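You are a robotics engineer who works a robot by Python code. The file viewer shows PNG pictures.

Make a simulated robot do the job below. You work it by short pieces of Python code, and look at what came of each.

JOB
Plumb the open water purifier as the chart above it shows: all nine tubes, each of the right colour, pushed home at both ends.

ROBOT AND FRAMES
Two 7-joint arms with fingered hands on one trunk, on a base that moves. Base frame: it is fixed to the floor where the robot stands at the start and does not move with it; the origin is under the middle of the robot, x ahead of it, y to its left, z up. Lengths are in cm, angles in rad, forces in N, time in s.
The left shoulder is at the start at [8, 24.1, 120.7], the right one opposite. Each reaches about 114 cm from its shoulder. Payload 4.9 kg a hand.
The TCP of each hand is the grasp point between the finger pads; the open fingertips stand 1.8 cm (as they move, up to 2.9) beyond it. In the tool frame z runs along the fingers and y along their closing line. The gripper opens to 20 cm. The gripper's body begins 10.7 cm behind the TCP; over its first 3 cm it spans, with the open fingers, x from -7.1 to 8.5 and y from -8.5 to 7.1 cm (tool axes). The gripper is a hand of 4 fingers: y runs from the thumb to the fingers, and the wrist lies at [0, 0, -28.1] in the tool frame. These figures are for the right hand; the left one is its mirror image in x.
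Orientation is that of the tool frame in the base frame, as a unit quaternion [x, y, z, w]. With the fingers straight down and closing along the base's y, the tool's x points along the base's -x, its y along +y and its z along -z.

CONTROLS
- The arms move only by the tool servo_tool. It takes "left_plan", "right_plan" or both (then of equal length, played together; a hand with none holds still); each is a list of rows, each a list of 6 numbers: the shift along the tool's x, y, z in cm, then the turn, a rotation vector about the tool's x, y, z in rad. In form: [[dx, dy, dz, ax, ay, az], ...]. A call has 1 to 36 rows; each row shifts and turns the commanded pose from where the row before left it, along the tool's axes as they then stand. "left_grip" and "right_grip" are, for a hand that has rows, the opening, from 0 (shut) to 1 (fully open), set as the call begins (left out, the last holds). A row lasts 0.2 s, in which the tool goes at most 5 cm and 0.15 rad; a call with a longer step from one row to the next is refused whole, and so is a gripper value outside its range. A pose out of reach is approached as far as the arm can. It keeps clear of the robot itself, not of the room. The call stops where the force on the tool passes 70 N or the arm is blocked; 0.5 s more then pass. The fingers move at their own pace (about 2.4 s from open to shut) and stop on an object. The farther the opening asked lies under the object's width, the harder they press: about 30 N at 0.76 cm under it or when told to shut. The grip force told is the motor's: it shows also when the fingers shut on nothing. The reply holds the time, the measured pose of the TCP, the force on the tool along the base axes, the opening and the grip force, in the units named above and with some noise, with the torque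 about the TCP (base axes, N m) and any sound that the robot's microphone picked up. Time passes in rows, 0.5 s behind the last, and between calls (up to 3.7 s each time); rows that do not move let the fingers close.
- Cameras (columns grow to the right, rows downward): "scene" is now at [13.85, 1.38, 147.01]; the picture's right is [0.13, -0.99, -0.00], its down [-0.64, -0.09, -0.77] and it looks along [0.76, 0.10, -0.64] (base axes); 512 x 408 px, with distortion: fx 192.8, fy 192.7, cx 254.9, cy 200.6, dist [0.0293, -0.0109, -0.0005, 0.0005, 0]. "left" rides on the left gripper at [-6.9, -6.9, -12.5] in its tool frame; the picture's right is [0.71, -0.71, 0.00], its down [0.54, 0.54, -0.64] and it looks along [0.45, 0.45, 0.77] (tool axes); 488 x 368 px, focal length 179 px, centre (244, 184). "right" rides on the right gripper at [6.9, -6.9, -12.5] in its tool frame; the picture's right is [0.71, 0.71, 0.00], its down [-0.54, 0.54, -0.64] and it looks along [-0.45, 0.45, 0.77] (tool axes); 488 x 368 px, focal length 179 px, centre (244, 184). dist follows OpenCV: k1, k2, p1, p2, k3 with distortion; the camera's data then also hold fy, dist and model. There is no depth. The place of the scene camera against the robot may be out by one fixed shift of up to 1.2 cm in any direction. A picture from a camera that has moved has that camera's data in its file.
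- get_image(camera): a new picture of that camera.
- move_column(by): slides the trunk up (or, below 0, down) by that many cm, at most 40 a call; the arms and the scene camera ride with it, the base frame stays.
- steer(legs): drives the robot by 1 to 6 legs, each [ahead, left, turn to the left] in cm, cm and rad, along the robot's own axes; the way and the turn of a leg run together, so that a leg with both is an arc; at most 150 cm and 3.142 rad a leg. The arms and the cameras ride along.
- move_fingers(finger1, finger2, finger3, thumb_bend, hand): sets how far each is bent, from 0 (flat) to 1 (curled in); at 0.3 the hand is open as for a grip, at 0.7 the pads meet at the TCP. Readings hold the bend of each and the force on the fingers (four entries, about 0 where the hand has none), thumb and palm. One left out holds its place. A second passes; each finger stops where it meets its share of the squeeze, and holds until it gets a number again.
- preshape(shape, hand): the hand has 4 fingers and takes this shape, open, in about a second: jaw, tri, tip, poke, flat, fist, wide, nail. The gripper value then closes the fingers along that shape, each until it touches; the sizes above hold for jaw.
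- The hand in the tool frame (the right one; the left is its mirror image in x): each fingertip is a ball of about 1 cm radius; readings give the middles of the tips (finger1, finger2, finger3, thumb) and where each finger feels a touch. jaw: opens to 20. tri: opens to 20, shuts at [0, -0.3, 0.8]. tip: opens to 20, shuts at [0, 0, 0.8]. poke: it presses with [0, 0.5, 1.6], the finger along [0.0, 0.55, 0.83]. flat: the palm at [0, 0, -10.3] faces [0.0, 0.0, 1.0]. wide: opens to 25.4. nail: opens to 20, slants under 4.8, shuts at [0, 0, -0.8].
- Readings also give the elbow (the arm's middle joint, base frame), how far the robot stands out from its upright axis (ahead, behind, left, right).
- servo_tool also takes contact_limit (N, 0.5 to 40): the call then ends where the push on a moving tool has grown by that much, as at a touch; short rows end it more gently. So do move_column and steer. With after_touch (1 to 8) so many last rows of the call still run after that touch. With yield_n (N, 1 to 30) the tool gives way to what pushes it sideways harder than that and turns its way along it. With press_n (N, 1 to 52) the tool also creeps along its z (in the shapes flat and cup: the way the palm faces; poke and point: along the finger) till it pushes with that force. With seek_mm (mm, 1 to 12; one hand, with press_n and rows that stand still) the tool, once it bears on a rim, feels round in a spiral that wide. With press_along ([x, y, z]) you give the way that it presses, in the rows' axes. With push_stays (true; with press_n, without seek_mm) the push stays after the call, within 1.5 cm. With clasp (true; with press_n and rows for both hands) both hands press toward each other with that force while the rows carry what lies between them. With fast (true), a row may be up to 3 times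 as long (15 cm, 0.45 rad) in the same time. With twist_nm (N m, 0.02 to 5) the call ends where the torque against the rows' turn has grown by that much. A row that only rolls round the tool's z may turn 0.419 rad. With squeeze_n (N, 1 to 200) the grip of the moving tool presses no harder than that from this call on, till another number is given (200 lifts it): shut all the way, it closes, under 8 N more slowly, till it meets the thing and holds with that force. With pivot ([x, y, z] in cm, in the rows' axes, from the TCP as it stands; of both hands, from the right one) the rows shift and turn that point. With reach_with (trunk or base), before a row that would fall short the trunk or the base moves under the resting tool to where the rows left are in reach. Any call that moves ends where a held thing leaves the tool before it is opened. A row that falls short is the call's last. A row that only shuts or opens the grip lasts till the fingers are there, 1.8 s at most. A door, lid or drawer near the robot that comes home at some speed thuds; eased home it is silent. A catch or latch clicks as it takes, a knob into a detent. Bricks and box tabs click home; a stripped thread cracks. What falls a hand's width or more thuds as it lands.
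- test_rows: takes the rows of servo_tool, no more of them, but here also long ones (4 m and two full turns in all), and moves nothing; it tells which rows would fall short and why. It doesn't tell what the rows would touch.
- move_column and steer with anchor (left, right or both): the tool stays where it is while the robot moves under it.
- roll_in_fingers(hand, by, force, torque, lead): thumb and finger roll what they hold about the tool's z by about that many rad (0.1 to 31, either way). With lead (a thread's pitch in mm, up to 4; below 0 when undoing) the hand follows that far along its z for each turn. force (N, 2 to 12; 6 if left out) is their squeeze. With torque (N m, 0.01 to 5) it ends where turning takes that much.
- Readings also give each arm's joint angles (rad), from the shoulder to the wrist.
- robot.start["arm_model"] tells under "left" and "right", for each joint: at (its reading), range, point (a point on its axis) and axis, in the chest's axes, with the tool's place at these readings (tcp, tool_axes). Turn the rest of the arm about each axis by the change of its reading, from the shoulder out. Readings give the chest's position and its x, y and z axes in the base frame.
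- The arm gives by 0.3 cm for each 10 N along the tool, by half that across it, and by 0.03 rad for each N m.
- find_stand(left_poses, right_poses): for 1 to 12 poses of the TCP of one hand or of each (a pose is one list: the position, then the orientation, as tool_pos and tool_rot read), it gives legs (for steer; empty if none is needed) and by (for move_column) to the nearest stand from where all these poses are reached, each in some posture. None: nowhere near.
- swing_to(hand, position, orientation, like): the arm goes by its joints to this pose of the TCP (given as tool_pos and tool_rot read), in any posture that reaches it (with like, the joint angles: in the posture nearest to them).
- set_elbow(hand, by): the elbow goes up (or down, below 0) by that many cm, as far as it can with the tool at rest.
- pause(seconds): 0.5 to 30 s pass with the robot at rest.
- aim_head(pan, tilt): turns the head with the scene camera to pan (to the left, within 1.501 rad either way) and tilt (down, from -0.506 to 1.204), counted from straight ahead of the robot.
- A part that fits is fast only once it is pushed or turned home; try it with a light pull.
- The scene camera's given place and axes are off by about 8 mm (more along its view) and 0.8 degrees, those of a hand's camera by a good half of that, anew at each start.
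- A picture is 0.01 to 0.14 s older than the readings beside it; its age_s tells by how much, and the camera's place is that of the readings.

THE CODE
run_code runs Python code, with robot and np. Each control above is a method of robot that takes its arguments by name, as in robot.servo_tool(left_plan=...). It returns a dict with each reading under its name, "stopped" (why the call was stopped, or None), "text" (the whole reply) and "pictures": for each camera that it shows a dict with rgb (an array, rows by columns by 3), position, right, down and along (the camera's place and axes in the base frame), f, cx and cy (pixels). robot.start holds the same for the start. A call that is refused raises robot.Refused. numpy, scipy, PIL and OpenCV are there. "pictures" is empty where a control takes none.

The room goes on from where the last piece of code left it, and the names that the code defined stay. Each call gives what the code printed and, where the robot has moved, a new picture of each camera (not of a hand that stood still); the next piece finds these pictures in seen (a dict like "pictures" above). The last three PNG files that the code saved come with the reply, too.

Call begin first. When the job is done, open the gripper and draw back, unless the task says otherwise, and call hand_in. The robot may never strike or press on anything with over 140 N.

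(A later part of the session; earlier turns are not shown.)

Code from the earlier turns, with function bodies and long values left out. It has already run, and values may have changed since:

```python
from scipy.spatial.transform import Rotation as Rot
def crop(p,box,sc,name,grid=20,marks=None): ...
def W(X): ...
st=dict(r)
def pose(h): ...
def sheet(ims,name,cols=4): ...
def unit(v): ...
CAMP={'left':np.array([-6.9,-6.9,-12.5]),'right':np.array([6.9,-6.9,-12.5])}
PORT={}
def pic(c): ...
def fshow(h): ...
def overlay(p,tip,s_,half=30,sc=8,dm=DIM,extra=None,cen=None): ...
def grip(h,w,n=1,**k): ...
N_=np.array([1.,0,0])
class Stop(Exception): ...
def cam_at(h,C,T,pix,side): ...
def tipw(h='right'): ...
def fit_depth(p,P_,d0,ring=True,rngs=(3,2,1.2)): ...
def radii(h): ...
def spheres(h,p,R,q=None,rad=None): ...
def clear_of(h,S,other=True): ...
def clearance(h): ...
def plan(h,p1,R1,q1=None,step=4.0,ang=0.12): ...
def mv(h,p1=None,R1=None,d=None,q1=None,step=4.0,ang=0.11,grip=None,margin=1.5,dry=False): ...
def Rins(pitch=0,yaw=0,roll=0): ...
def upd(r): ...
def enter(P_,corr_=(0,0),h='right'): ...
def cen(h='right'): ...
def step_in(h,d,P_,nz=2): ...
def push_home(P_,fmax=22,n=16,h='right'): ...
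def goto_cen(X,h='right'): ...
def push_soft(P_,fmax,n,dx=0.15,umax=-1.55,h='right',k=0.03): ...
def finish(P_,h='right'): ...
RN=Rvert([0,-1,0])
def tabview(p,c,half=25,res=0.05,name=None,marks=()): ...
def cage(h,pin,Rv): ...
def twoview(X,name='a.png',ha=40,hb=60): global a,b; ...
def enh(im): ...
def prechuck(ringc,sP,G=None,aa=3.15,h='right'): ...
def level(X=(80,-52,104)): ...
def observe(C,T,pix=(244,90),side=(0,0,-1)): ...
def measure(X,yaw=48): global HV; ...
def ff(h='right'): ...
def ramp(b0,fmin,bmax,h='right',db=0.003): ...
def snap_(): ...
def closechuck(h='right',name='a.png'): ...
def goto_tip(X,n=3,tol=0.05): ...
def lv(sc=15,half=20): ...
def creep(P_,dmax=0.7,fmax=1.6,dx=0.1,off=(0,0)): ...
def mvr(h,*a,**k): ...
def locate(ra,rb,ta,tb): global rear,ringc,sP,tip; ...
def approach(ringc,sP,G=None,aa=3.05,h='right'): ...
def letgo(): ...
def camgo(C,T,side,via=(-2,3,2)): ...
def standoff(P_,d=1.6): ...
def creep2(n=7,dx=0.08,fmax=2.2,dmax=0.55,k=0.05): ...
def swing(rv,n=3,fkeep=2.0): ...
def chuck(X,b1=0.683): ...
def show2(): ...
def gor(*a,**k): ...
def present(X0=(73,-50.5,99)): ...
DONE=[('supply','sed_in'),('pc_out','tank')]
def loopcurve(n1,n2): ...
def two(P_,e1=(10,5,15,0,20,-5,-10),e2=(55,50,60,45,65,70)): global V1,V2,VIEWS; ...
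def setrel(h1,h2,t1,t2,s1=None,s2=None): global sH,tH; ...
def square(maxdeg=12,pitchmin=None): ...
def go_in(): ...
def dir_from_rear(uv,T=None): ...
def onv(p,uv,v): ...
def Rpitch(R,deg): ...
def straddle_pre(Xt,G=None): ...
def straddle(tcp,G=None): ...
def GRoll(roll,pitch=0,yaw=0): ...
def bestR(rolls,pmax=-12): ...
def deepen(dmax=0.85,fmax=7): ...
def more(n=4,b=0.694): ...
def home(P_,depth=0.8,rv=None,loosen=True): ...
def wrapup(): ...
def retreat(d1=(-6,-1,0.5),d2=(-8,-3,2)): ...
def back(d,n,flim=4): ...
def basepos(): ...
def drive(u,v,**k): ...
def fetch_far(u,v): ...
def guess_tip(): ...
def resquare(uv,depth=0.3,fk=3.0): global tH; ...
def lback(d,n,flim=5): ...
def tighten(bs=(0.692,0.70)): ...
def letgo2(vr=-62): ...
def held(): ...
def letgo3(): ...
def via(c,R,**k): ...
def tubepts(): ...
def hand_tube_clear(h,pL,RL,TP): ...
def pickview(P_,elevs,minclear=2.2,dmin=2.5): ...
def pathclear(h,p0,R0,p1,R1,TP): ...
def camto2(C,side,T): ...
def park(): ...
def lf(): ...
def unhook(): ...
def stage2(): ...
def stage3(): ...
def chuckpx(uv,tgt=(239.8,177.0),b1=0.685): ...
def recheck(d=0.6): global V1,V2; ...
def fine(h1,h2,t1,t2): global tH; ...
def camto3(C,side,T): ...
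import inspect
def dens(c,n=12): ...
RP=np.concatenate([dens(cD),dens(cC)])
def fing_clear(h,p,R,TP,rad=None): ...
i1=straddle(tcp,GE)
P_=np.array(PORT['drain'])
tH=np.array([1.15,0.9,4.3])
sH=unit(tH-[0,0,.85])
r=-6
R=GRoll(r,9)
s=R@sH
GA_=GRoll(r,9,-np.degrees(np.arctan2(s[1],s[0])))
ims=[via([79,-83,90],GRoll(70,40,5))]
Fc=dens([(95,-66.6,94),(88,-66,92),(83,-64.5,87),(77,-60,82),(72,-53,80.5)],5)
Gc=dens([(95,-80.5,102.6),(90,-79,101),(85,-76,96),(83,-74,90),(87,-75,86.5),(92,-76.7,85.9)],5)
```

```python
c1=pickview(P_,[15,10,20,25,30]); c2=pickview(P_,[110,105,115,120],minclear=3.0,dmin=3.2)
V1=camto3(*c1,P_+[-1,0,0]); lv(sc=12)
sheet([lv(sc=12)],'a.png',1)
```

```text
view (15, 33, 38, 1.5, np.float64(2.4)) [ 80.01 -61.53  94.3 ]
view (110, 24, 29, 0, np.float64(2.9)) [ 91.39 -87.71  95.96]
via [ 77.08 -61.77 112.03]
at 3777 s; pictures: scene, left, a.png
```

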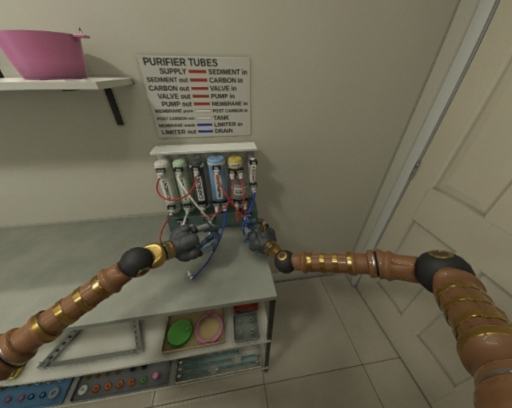

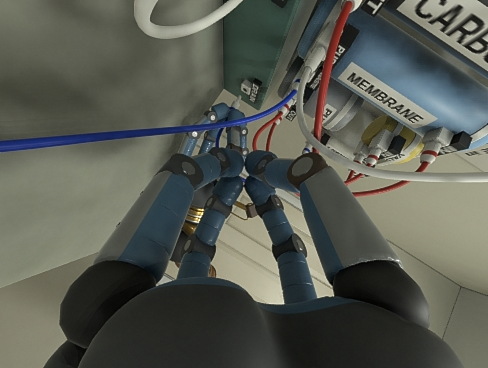

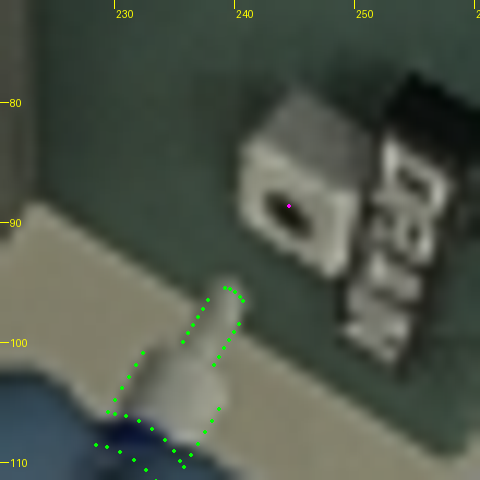

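```python
def hop(c,T,wps):
    pL,RL=cam_at('left',c[0],T,(244,90),c[1]); p,R=pose('left'); TP=tubepts()
    rv=Rot.from_matrix(RL@R.T).as_rotvec(); seq=[(np.array(w[:3],float),Rot.from_rotvec(rv*w[3]).as_matrix()@R) for w in wps]+[(pL,RL)]
    pp,Rp=p,R
    for q,Rq in seq: print('clear',round(pathclear('left',pp,Rp,q,Rq,TP),1),end=' '); pp,Rp=q,Rq
    print()
    for q,Rq in seq: mv('left',q,Rq,step=2.5)
    upd(robot.pause(seconds=0.5)); F=W(st['left_mean force']); print(F); return pic('left')
pL2,RL2=cam_at('left',c2[0],P_+[-1,0,0],(244,90),c2[1]); print(RL2, c2[0])
V2=hop(c2,P_+[-1,0,0],[(75,-60,106,0.1),(76,-70,120,0.5),(85,-90,116,0.95)]); VIEWS=(c1,c2); show2()
```

```text
[[ 0.71 -0.6   0.37]
 [-0.69 -0.51  0.51]
 [-0.12 -0.62 -0.78]] [ 85.99 -85.79 110.75]
clear 3.3 clear 6.4 clear 10.7 clear 5.1 
[-0.03  0.5   0.24]
[0.68, 0.68, 0.68, 0.67] [[1.4, -0.18, 0.77], [0.06, 1.46, 0.99], [-1.39, -0.11, 0.81], [0.01, -1.48, 0.71]] [3.1, 2.4, 3.6, 0.1, 3.0, 0.0] 0.56 {'right_touch': [[0.73, -0.05, 1.11], [0.15, 0.61, 1.08], [-0.58, -0.07, 0.94], [0.06, -0.71, 0.81]]}
at 3787 s; pictures: scene, left, a.png
```

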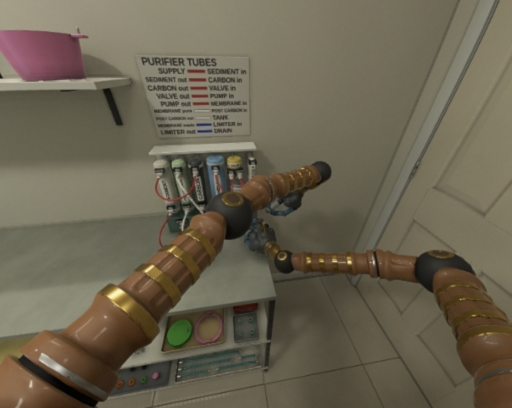

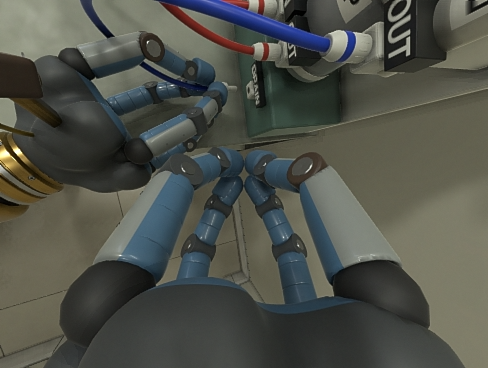

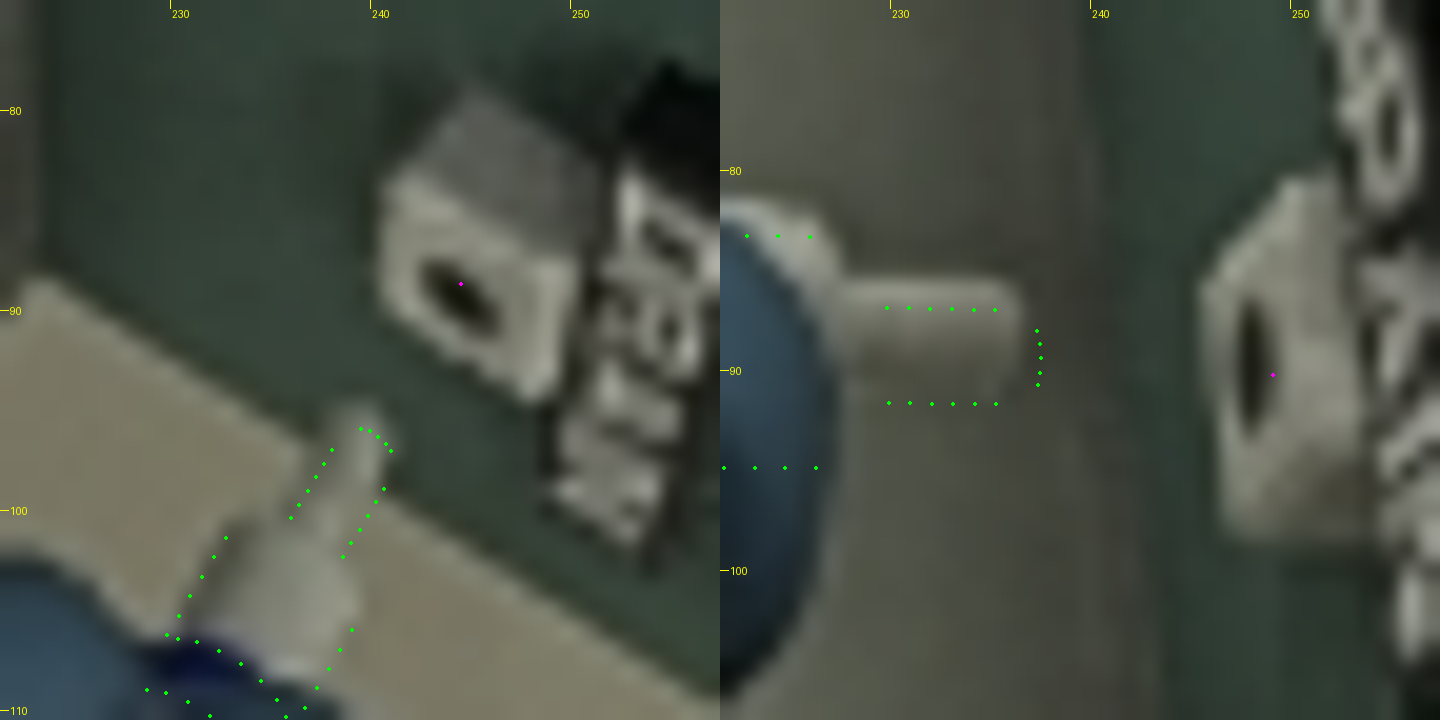

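```python
setrel((244.6,89.4),(248.1,89.9),(239.6,95.7),(235.8,88.3),(236.6,101.3),(226.6,88.3)); print(pose('right')[1][:,2])
```

```text
hole [-0.17  0.04  0.08] [array([-0.1,  0.1]), array([ 0.2, -0.1])] tip-hole [-1.8   0.25 -0.05] [array([-0.2,  0.2]), array([ 0.3, -0.2])] model [-1.93  0.06  0.18]
dir [ 1.    0.   -0.08] [array([-0.5,  0.4]), array([ 0.7, -0.4])] by centre [ 0.99  0.05 -0.11]
[0.92 0.92 4.53] [0.26 0.25 0.93] [ 1.    0.03 -0.09]
[ 0.91  0.38 -0.15]
at 3787 s; pictures: none, as the robot has not moved
```

```python
square(pitchmin=-0.05)
p,R=pose('right'); print(R@sH,{k:round(float(v),1) for k,v in clear_of('right',spheres('right',p,R)).items() if v<5})
goto_tip(P_+[-0.55,0,0],n=2); upd(robot.pause(seconds=0.5)); V2=pic('left')
def hopback(c,T): return hop(c,T,[(85,-90,116,0.05),(76,-70,120,0.5),(75,-60,106,0.9)])
V1=hopback(c1,P_+[-1,0,0]); show2()
```

```text
[ 1.    0.   -0.05] {'table': 0.8, 'pur': 3.4, 'hand': 4.1}
tip [-0.48 -0.14  0.09]
clear 5.4 clear 10.7 clear 5.9 clear 3.2 
[ 0.03 -0.26  0.03]
[0.68, 0.68, 0.68, 0.67] [[1.4, -0.18, 0.77], [0.06, 1.46, 0.99], [-1.39, -0.11, 0.81], [0.01, -1.48, 0.71]] [3.1, 2.3, 3.6, 0.1, 2.9, 0.0] 0.56 {'right_touch': [[0.7, -0.11, 1.0], [0.1, 0.58, 1.15], [-0.6, -0.08, 0.9], [0.06, -0.75, 0.82]]}
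at 3801 s; pictures: scene, right, left, a.png
```

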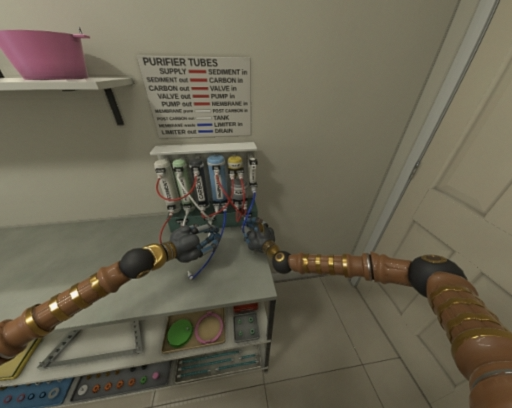

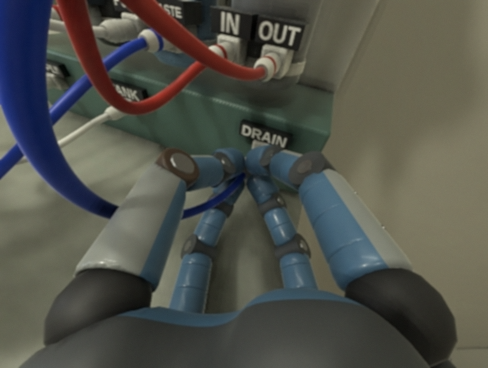

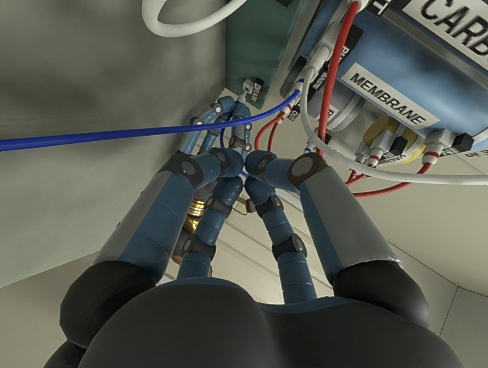

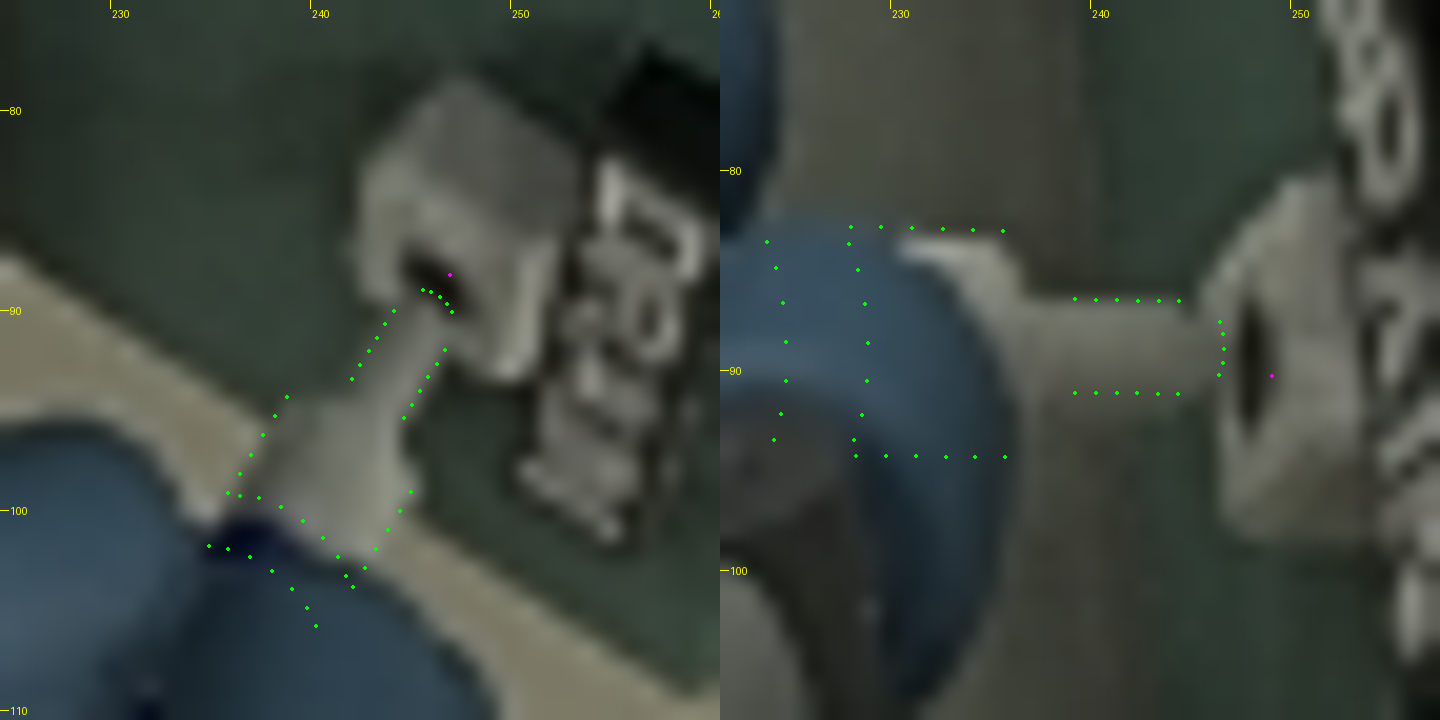

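```python
fine((246.6,88.7),(248.1,89.9),(245.6,90.5),(245.2,89.5))
```

```text
tip-hole [-0.46  0.04  0.04]
[-0.33  0.07 -0.04] [-0.24  0.13 -0.2 ] [2.9 2.3 3.5 2.9]
[-0.12 -0.   -0.01] [ 0.03  0.07 -0.27] [3.  2.3 3.5 2.9]
[-0.06  0.03  0.12] [-0.11 -0.06 -0.34] [2.9 2.2 3.5 3. ]
[0.13 0.09 0.05] [-0.48 -0.52 -0.16] [2.9 2.5 3.7 2.9]
[0.17 0.07 0.03] [-0.65 -0.17 -0.59] [2.6 2.5 3.9 3. ]
[0.34 0.1  0.13] [-0.28  0.54 -0.38] [2.4 2.5 4.2 3.1]
[0.35 0.14 0.16] [-1.18 -0.09 -0.99] [2.5 2.7 4.1 3.1]
[ 0.28  0.09 -0.07] [-2.33 -0.42 -0.46] [2.8 2.5 4.1 3.4]
at 3811 s; pictures: scene, right, a.png
```

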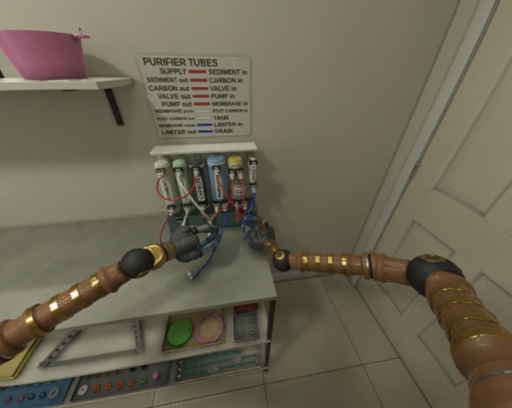

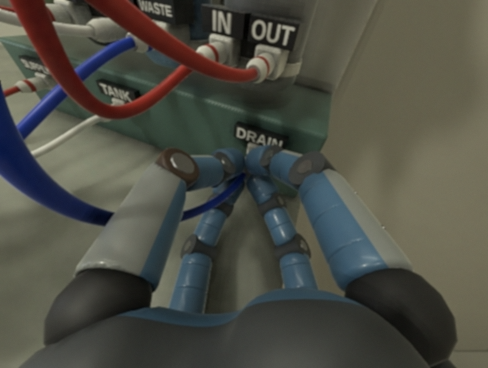

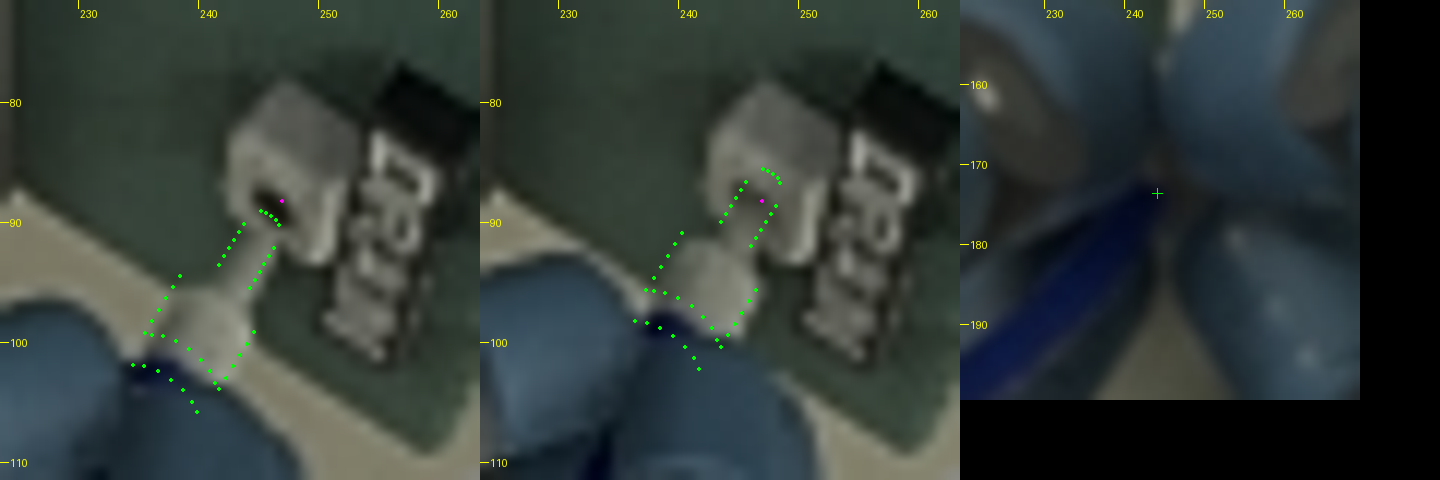

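```python
stage2()
```

```text
[ 0.33  0.09 -0.06] [-2.35  0.22 -0.36] [2.8 2.6 4.3 3.6]
[ 0.57  0.05 -0.03] [-2.29  0.56 -0.06] [0.9 0.6 1.5 1.6]
0.692 [3.9 4.2 5.2 7.4] [1.36 1.66 1.42 1.09] [-2.33  0.98  0.34] [ 0.59  0.12 -0.02]
0.7 [ 7.6 13.6  6.3 11.8] [1.28 1.69 1.37 1.  ] [-1.77 -0.72 -0.83] [ 0.62 -0.03 -0.06]
[0.74 0.02 0.02] [-3.8  -0.38 -0.29] [ 7.3 10.   6.1 11. ]
[0.64 0.18 0.05] [-5.75  0.63  0.59] [ 9.1 10.4  8.5 12.4]
[0.65 0.19 0.06] [-7.32  0.48 -0.07] [ 9.3 10.6  8.7 12.5]
[0.79 0.1  0.17] [-7.49 -0.6  -0.38] [10.   6.5 10.3  7.3]
[0.79 0.32 0.15] [-7.83  0.79  0.31] [11.1  5.8 11.7  8.3]
[0.8  0.31 0.15] [-9.52  0.31  0.26] [11.6  6.1 12.   8.6]
[] [-3.13  0.03  0.4 ]
at 3823 s; pictures: scene, right, a.png
```

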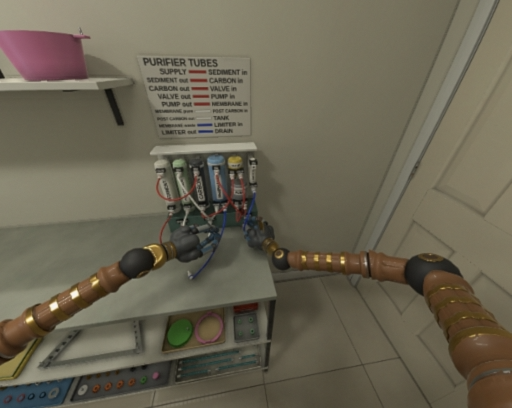

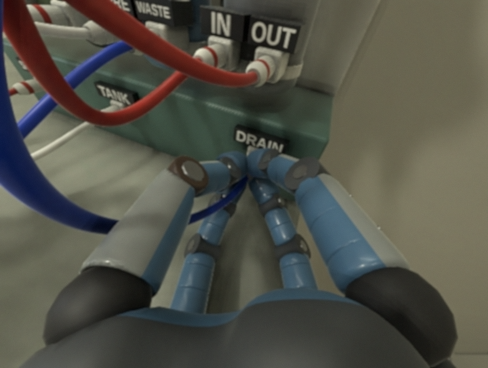

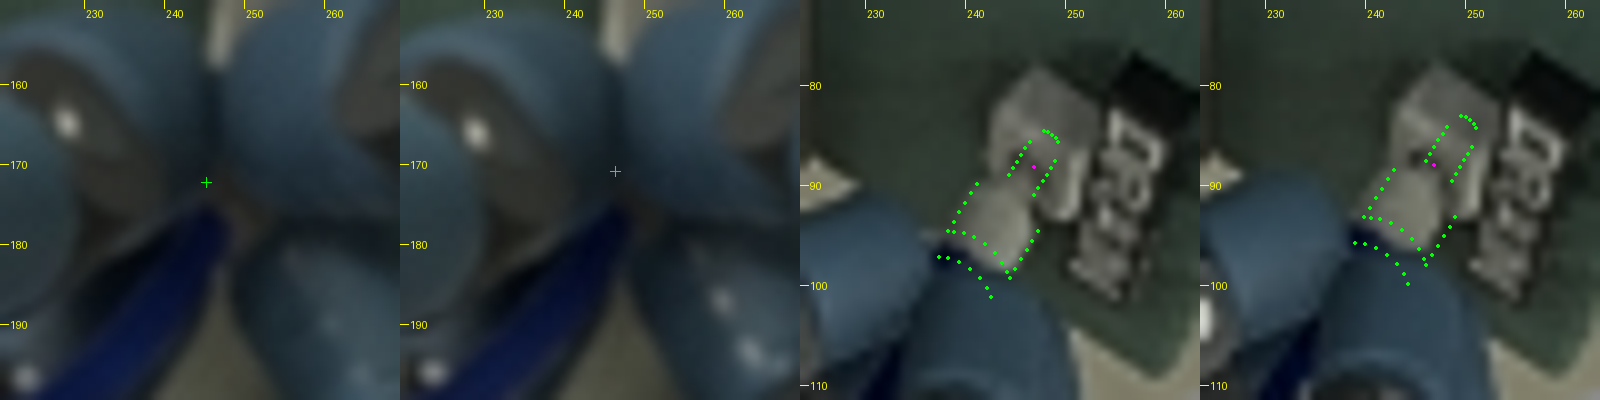

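```python
stage3()
```

```text
[-3.08  0.05  0.39] [-10.9    0.42   0.15] [12.0, 6.3, 12.4, 9.0]
[-2.94 -0.06  0.37] [-12.92   0.24   0.86] [12.2, 6.4, 12.5, 9.4]
heard snap
[-2.77 -0.16  0.31] [-10.4    0.57  -0.24] [11.5, 6.3, 12.2, 8.7]
['snap']
[-2.47 -0.11  0.29] [-10.36   0.86   0.37] [11.7, 6.2, 12.0, 8.8]
[-2.43 -0.09  0.3 ] [-11.94   0.32   0.13] [11.8, 6.5, 12.3, 8.9]
[-2.54  0.04  0.37] [-15.81  -0.05   1.23] [12.7, 6.8, 12.6, 10.1]
[-2.56  0.04  0.36] [-10.11   1.61   0.66] [11.9, 6.2, 12.0, 9.3]
[-2.6   0.02  0.37] [-3.16  1.77  0.55] [10.6, 5.5, 10.9, 8.2]
[-2.62 -0.11  0.31] [0.21 2.98 0.11] [9.2, 4.8, 10.4, 7.6]
[-2.65 -0.11  0.32] [ 2.54  3.22 -0.09] [8.6, 4.7, 9.8, 7.3]
[-2.67  0.05  0.33] [ 4.53  2.97 -0.14] [7.9, 4.6, 9.2, 6.8]
pull 4.525902028346773 moved -0.13439073507002774
held True
fit (np.float64(20.63106337258982), np.float64(1.5000000000000007))
True
at 3836 s; pictures: scene, right, a.png, b.png
```

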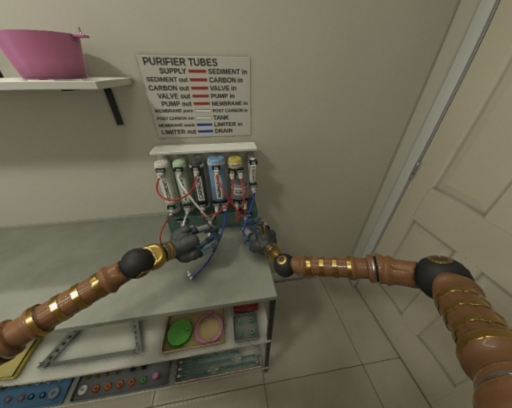

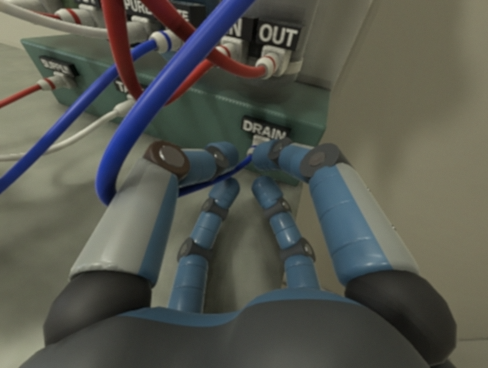

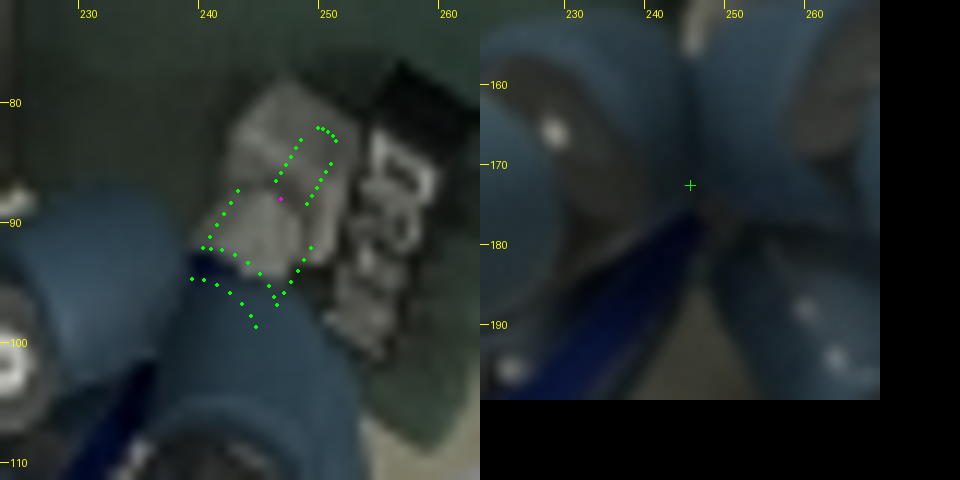

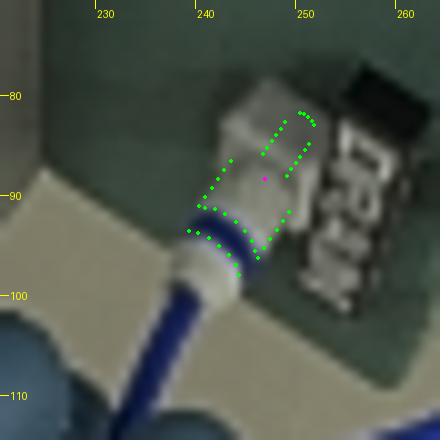

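```python
DONE.append(('l_out','drain')); EXTRA=[Fc]
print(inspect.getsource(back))
grip('right',3.5,3); back([-4,-3,0.8],5); i1=crop(pic('right'),(0,0,488,368),1.2,None,grid=80)
back([-5,-5,1.5],5); sheet([i1],'a.png',1); print(pose('right')[0])
```

```text
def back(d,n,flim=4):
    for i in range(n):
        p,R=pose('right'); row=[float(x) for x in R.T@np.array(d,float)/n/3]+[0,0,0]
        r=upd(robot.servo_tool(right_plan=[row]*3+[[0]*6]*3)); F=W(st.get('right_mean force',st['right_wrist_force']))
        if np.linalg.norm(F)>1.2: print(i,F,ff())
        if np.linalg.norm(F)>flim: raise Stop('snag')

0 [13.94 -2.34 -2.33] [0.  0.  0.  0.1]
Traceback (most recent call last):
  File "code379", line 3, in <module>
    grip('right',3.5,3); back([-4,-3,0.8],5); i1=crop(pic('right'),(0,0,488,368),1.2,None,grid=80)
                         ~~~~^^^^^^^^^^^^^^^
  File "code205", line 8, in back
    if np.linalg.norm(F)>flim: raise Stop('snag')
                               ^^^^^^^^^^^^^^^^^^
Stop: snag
at 3839 s; pictures: scene, right
```

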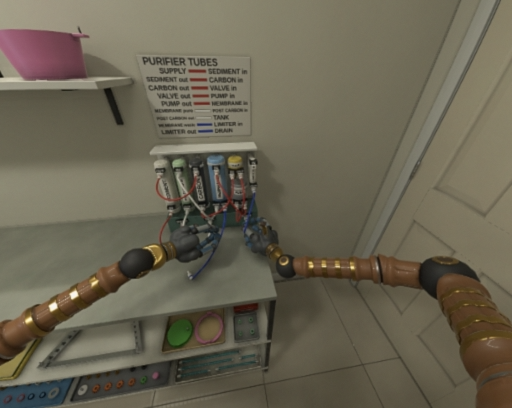

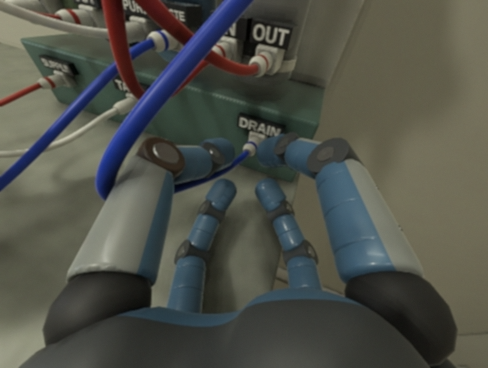

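```python
for i in range(3):
    r=upd(robot.pause(seconds=0.7)); print(W(st['right_mean force']),st['right_finger forces'],cen())
print(r['text'])
print(st['right_joint angles'], [j['range'] for j in robot.start['arm_model']['right']['joints']] if 'joints' in robot.start['arm_model']['right'] else robot.start['arm_model']['right'].keys())
a=pic('left'); crop(a,(160,70,300,210),6,'a.png',grid=20)
```

```text
[13.53 -2.02 -2.14] [0.1, 0.0, 0.0, 0.0, 0.0, 0.0] [ 91.24 -77.74  86.64]
[13.56 -1.7  -2.04] [0.0, 0.0, 0.0, 0.0, 0.1, 0.0] [ 91.25 -77.74  86.63]
[13.64 -1.96 -2.11] [0.0, 0.0, 0.0, 0.1, 0.0, 0.0] [ 91.24 -77.74  86.64]
t: 3841.0
left_tool_pos: [97.02, -28.47, 94.06]
left_tool_rot: [0.756, -0.296, 0.582, 0.035]
left_wrist_force: [0.8, -0.2, -0.1]
left_mean force: [-0.19, 0.21, 0.06]
left_moment: [0.02, 0.02, 0.03]
left_grip_width: 1.0
left_finger_force: 0.1
left_shape: jaw
left_bend: [0.68, 0.68, 0.68, 0.68]
left_finger forces: [0.0, 0.1, 0.0, 0.0, 0.0, 0.0]
left_fingertips: [[-1.47, 0.03, 0.74], [0.04, 1.49, 0.86], [1.35, 0.01, 0.74], [-0.02, -1.42, 0.82]]
left_joint angles: [1.349, 1.089, -1.763, 2.215, -2.517, 0.515, 1.724]
left_elbow: [37.77, 4.98, 99.33]
right_tool_pos: [112.52, -40.12, 86.74]
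right_tool_rot: [0.746, 0.021, 0.512, -0.425]
right_wrist_force: [14.4, 4.1, -2.5]
right_mean force: [13.43, 3.1, -2.11]
right_moment: [-0.07, 0.25, -0.19]
right_grip_width: 3.59
right_finger_force: 0.0
right_shape: jaw
right_bend: [0.63, 0.63, 0.63, 0.62]
right_finger forces: [0.0, 0.0, 0.0, 0.1, 0.0, 0.0]
right_fingertips: [[2.64, 0.01, 0.88], [-0.02, 2.69, 0.89], [-2.74, 0.01, 0.89], [-0.04, -2.79, 0.87]]
right_joint angles: [0.667, 1.272, -2.018, 1.777, -0.627, -0.763, -2.082]
right_elbow: [83.25, -96.13, 106.05]
trunk travel left (down, up): [-22.7, 61.3]
robot x, y, heading: [30.69, -59.67, 0.214]
stands out: [87.2, 30.0, 70.7, 55.3]
chest position: [31.41, -58.97, 120.73]
chest axes: [[0.977, 0.2132, -0.0057], [-0.2132, 0.977, -0.0008], [0.0054, 0.002, 1.0]]
head pan, tilt: [0.0, 0.6]
[0.667, 1.272, -2.018, 1.777, -0.627, -0.763, -2.082] dict_keys(['at', 'range', 'point', 'axis', 'slides', 'tcp', 'tool_axes'])
at 3841 s; pictures: scene, a.png
```

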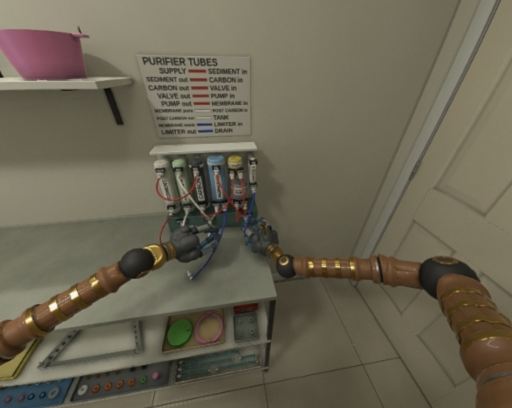

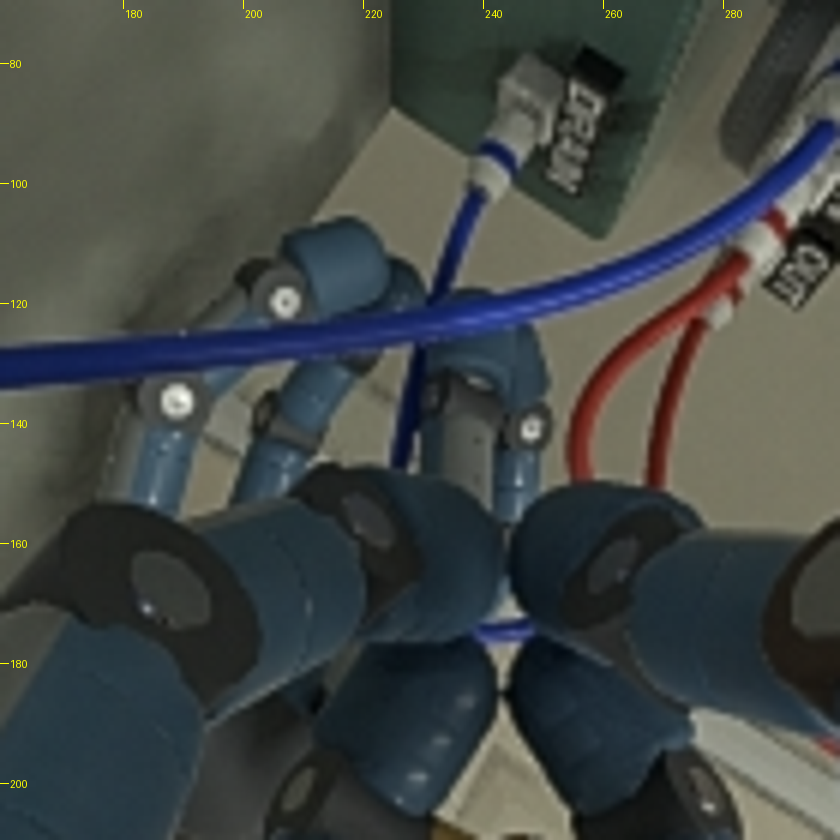

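```python
F,r=step_in('right',[0.5,0.15,-0.05],P_,3)
F,r=step_in('right',[0.25,0.1,-0.03],P_,3)
b=pic('right'); crop(b,(60,60,300,280),4,'a.png',grid=20); print(st['right_moment'])
```

```text
[-6.38 -0.83  0.74] [ 7.01 -1.35 -0.54] [0.1, 0.0, 0.1, 0.0]
[-6.31 -0.72  0.7 ] [ 4.84 -1.6  -0.36] [0.0, 0.0, 0.1, 0.0]
[-0.01, 0.19, -0.05]
at 3843 s; pictures: scene, right, a.png
```

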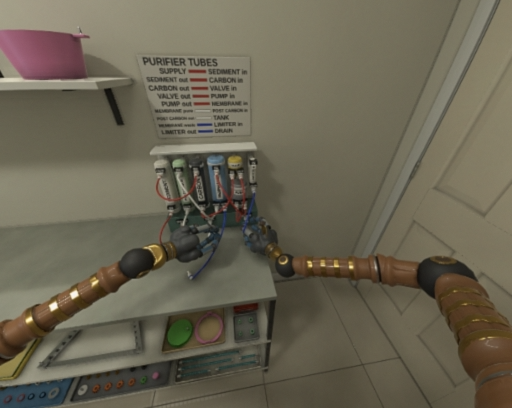

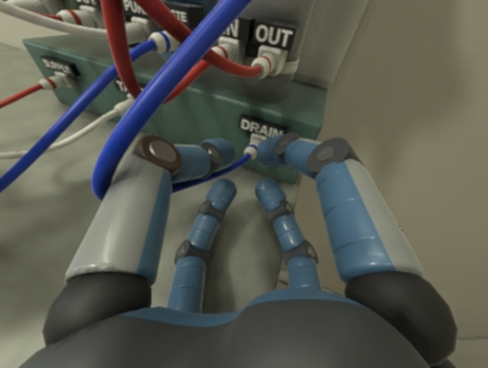

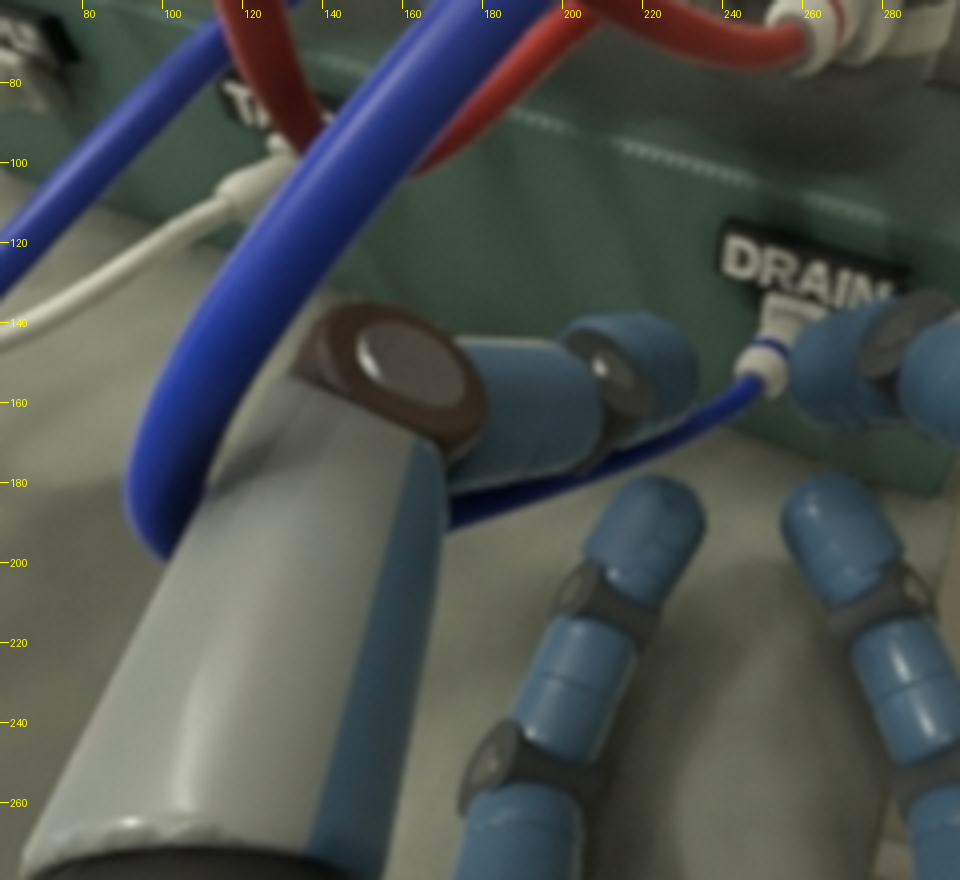

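```python
F,r=step_in('right',[0.8,0.0,0],P_,3)
F,r=step_in('right',[0.8,-0.3,0],P_,3)
ims=[crop(pic('right'),(40,0,340,280),1.7,None,grid=40)]
for i in range(4):
    F,r=step_in('right',[0.15,-1.0,0],P_,3)
    if np.linalg.norm(F)>3: break
    if i%2: ims.append(crop(pic('right'),(40,0,340,280),1.7,None,grid=40))
sheet(ims,'a.png',3)
```

```text
[-5.67 -0.42  0.7 ] [ 0.84 -0.64  0.5 ] [0.0, 0.1, 0.0, 0.1]
[-4.8  -0.74  0.9 ] [0.12 0.33 0.02] [0.1, 0.0, 0.0, 0.1]
[-4.68 -1.96  0.75] [ 0.12  0.25 -0.15] [0.0, 0.0, 0.1, 0.1]
[-4.41 -2.83  0.74] [0.37 0.03 0.1 ] [0.0, 0.1, 0.0, 0.0]
[-4.4  -3.83  0.73] [ 0.11 -0.05  0.19] [0.1, 0.0, 0.0, 0.1]
[-4.24 -4.78  0.59] [-0.32 -0.3  -0.12] [0.0, 0.1, 0.1, 0.1]
at 3849 s; pictures: scene, right, a.png
```

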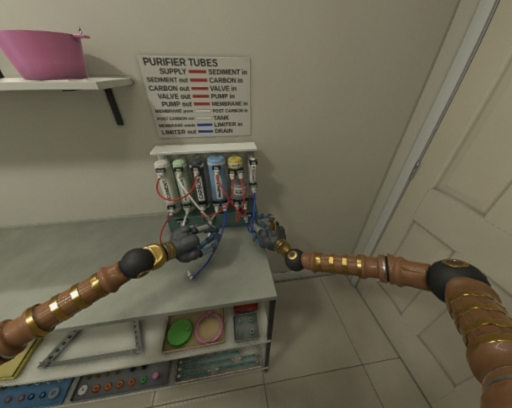

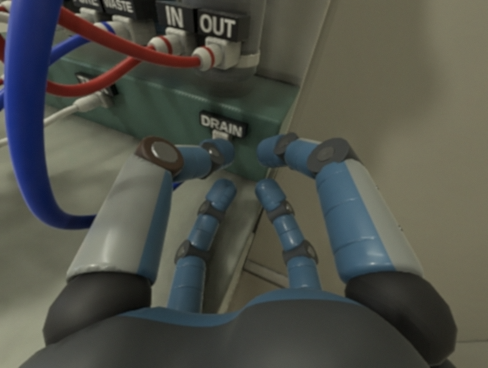

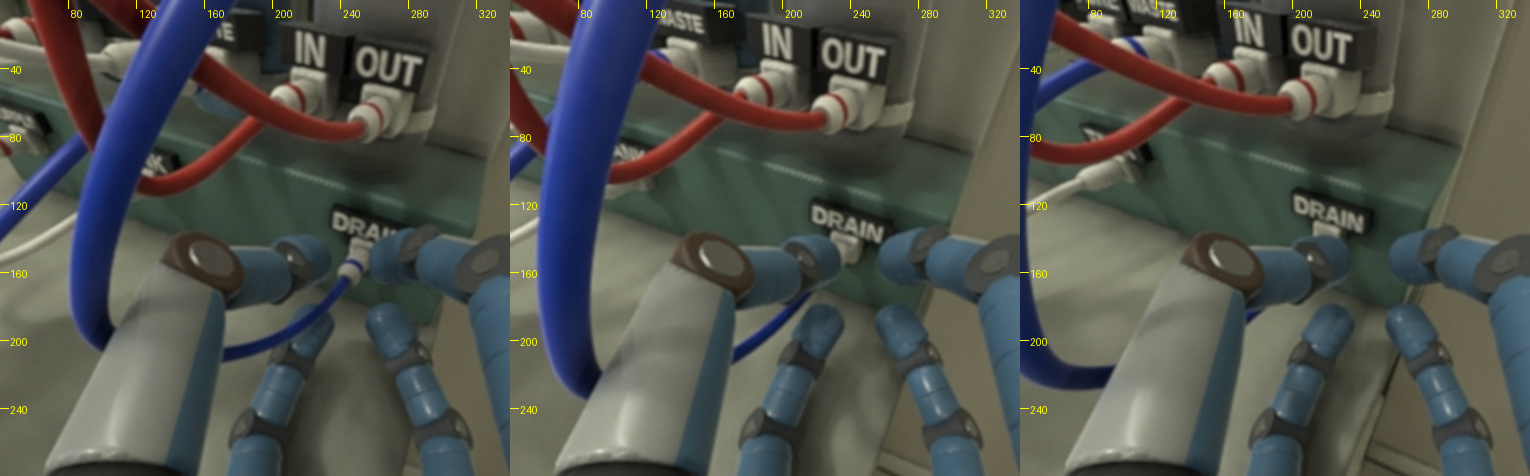

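```python
back([0,-5,0.5],4,flim=3); back([-6,-3,2],4,flim=3); back([-8,-3,4],4,flim=3); print(pose('right')[0])
a=pic('left'); i1=overlay(a,P_+[1.5,0,0],np.array([1.,0,0]),extra=[P_],cen=P_+[-1.3,0,0],half=18,sc=16)
sheet([i1],'a.png',1)
```

```text
[ 78.82 -92.73  93.15]
at 3865 s; pictures: scene, right, a.png
```

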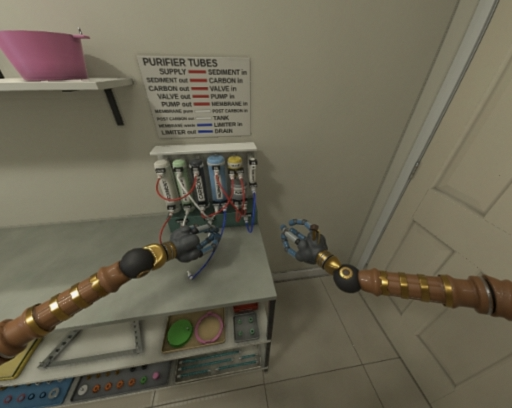

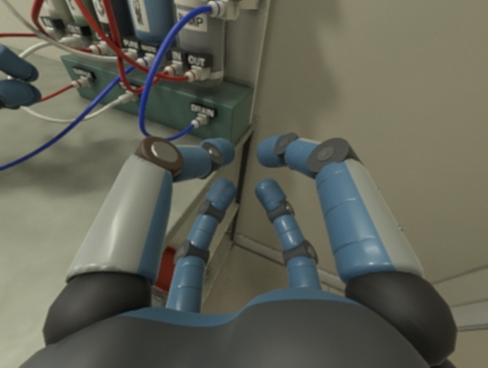

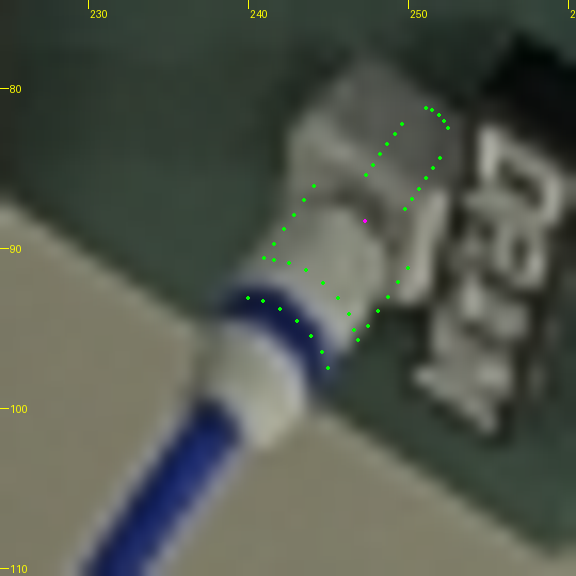

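```python
for i in range(2):
    a=pic('left'); print(fit_depth(a,P_,1.2))
b=pic('right'); print(fit_depth(b,P_,1.2), fit_depth(b,np.array(PORT['l_out']),1.2))
ims=[]
for p,n in ((b,'drain'),(b,'l_out'),(b,'p_out'),(b,'p_in')):
    Q=np.array(PORT[n]); ims.append(overlay(p,Q+[1.4,0,0],N_,extra=[Q],cen=Q+[-1.3,0,0],half=18,sc=11))
sheet(ims,'a.png',4)
```

```text
(np.float64(18.33371406377748), np.float64(1.2499999999999998))
(np.float64(18.901112578635992), np.float64(1.2999999999999998))
(np.float64(20.828190736992415), np.float64(1.1999999999999997)) (np.float64(2.9929126473360284), np.float64(0.9499999999999997))
at 3865 s; pictures: a.png
```

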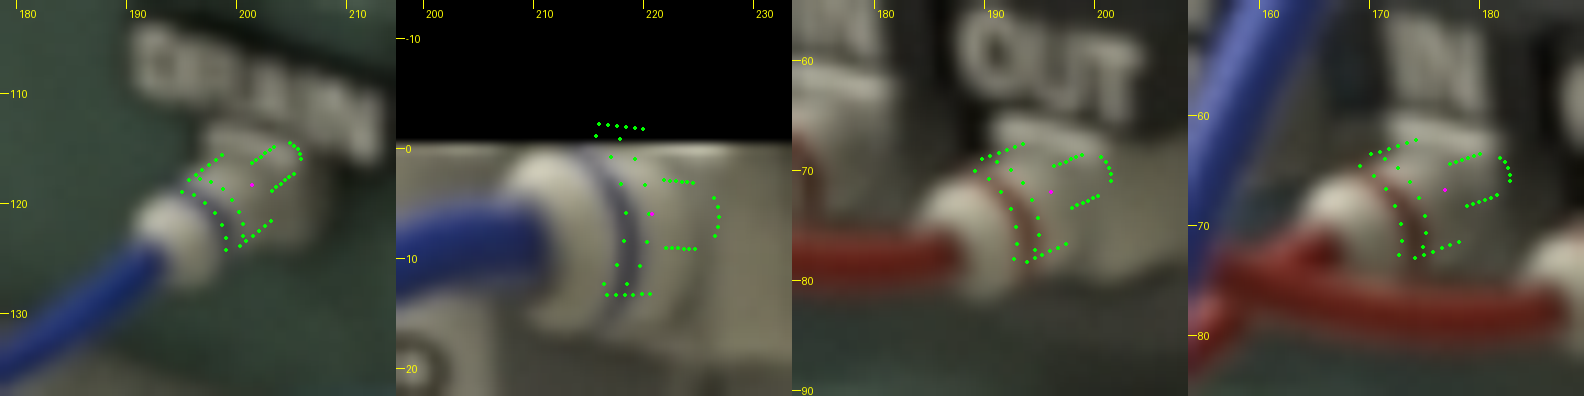

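```python
p,R=pose('right'); Rn=Rpitch(R,1.5); print(Rn[:,2])
def cv(c,R,**k): mvr('right',np.array(c,float)-R@np.array([0,0,0.85]),R,**k)
cv(P_+[-6,-11,1.2],Rn,step=2,margin=0.3); cv(P_+[-4.4,-7,0.5],Rn,step=1.2,margin=0.3)
for i in range(7):
    F,r=step_in('right',[0,1.0,-0.05],P_,2)
    if np.linalg.norm(F)>2.5: break
upd(robot.pause(seconds=0.5)); sheet([snap_(),lv(sc=10)],'a.png',2)
```

```text
[ 0.93  0.35 -0.13]
[-4.36 -5.86  0.38] [ 0.29  0.18 -0.26] [0.1, 0.0, 0.0, 0.1]
[-4.43 -4.79  0.41] [ 0.03 -0.08  0.32] [0.0, 0.0, 0.1, 0.0]
[-4.42 -3.96  0.33] [ 0.31 -0.25 -0.05] [0.0, 0.0, 0.0, 0.1]
[-4.5  -2.93  0.37] [0.21 0.43 0.02] [0.0, 0.0, 0.1, 0.0]
[-4.5  -1.81  0.38] [ 0.37 -0.12  0.22] [0.0, 0.1, 0.0, 0.0]
[-4.44 -0.9   0.31] [ 0.01 -0.36  0.25] [0.1, 0.0, 0.0, 0.0]
[-4.59  0.04  0.21] [ 1.33 -0.29  0.17] [0.1, 0.0, 0.0, 0.0]
at 3874 s; pictures: scene, right, a.png
```

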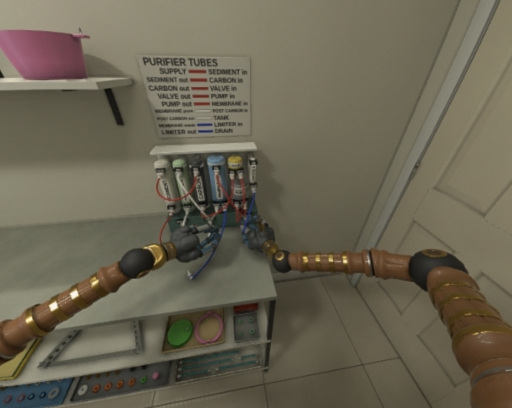

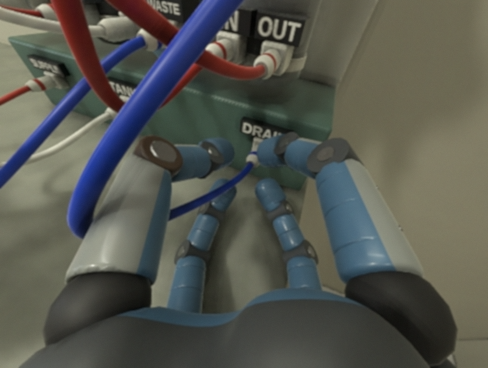

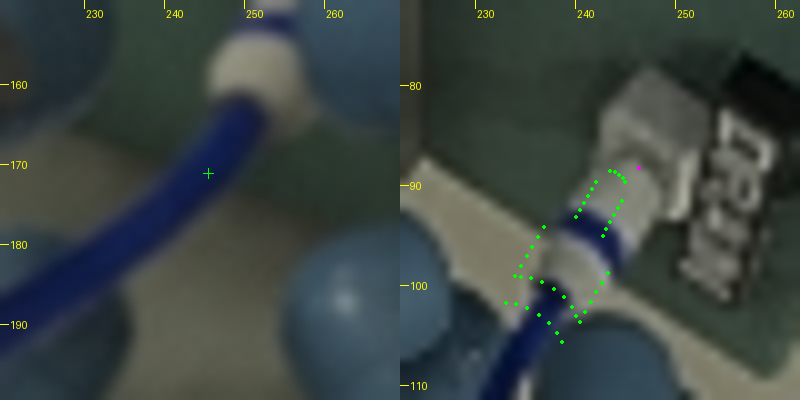

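```python
print(home(P_,1.2))
```

```text
[ 8.9  9.   5.  11.8] [1.19 1.66 1.3  0.87] [-5.84 -1.21  0.49] []
[-3.03 -0.08  0.16] [-9.44 -1.26  1.55] [9.5, 9.3, 5.6, 12.4]
[-3.   -0.05 -0.01] [-10.38  -1.32   1.31] [9.6, 9.4, 5.8, 12.7]
[-2.83 -0.01  0.12] [-11.2   -1.13   1.54] [9.9, 9.5, 6.1, 12.9]
[-2.81 -0.03  0.13] [-14.07  -0.5    1.77] [10.0, 9.2, 6.8, 13.8]
[-2.68  0.1   0.34] [-16.26  -1.11   1.75] [12.5, 11.3, 8.1, 12.0]
[-2.66  0.09  0.33] [-20.01  -0.82   3.39] [13.0, 10.0, 8.1, 16.3]
[]
False
at 3888 s; pictures: scene, right, a.png
```

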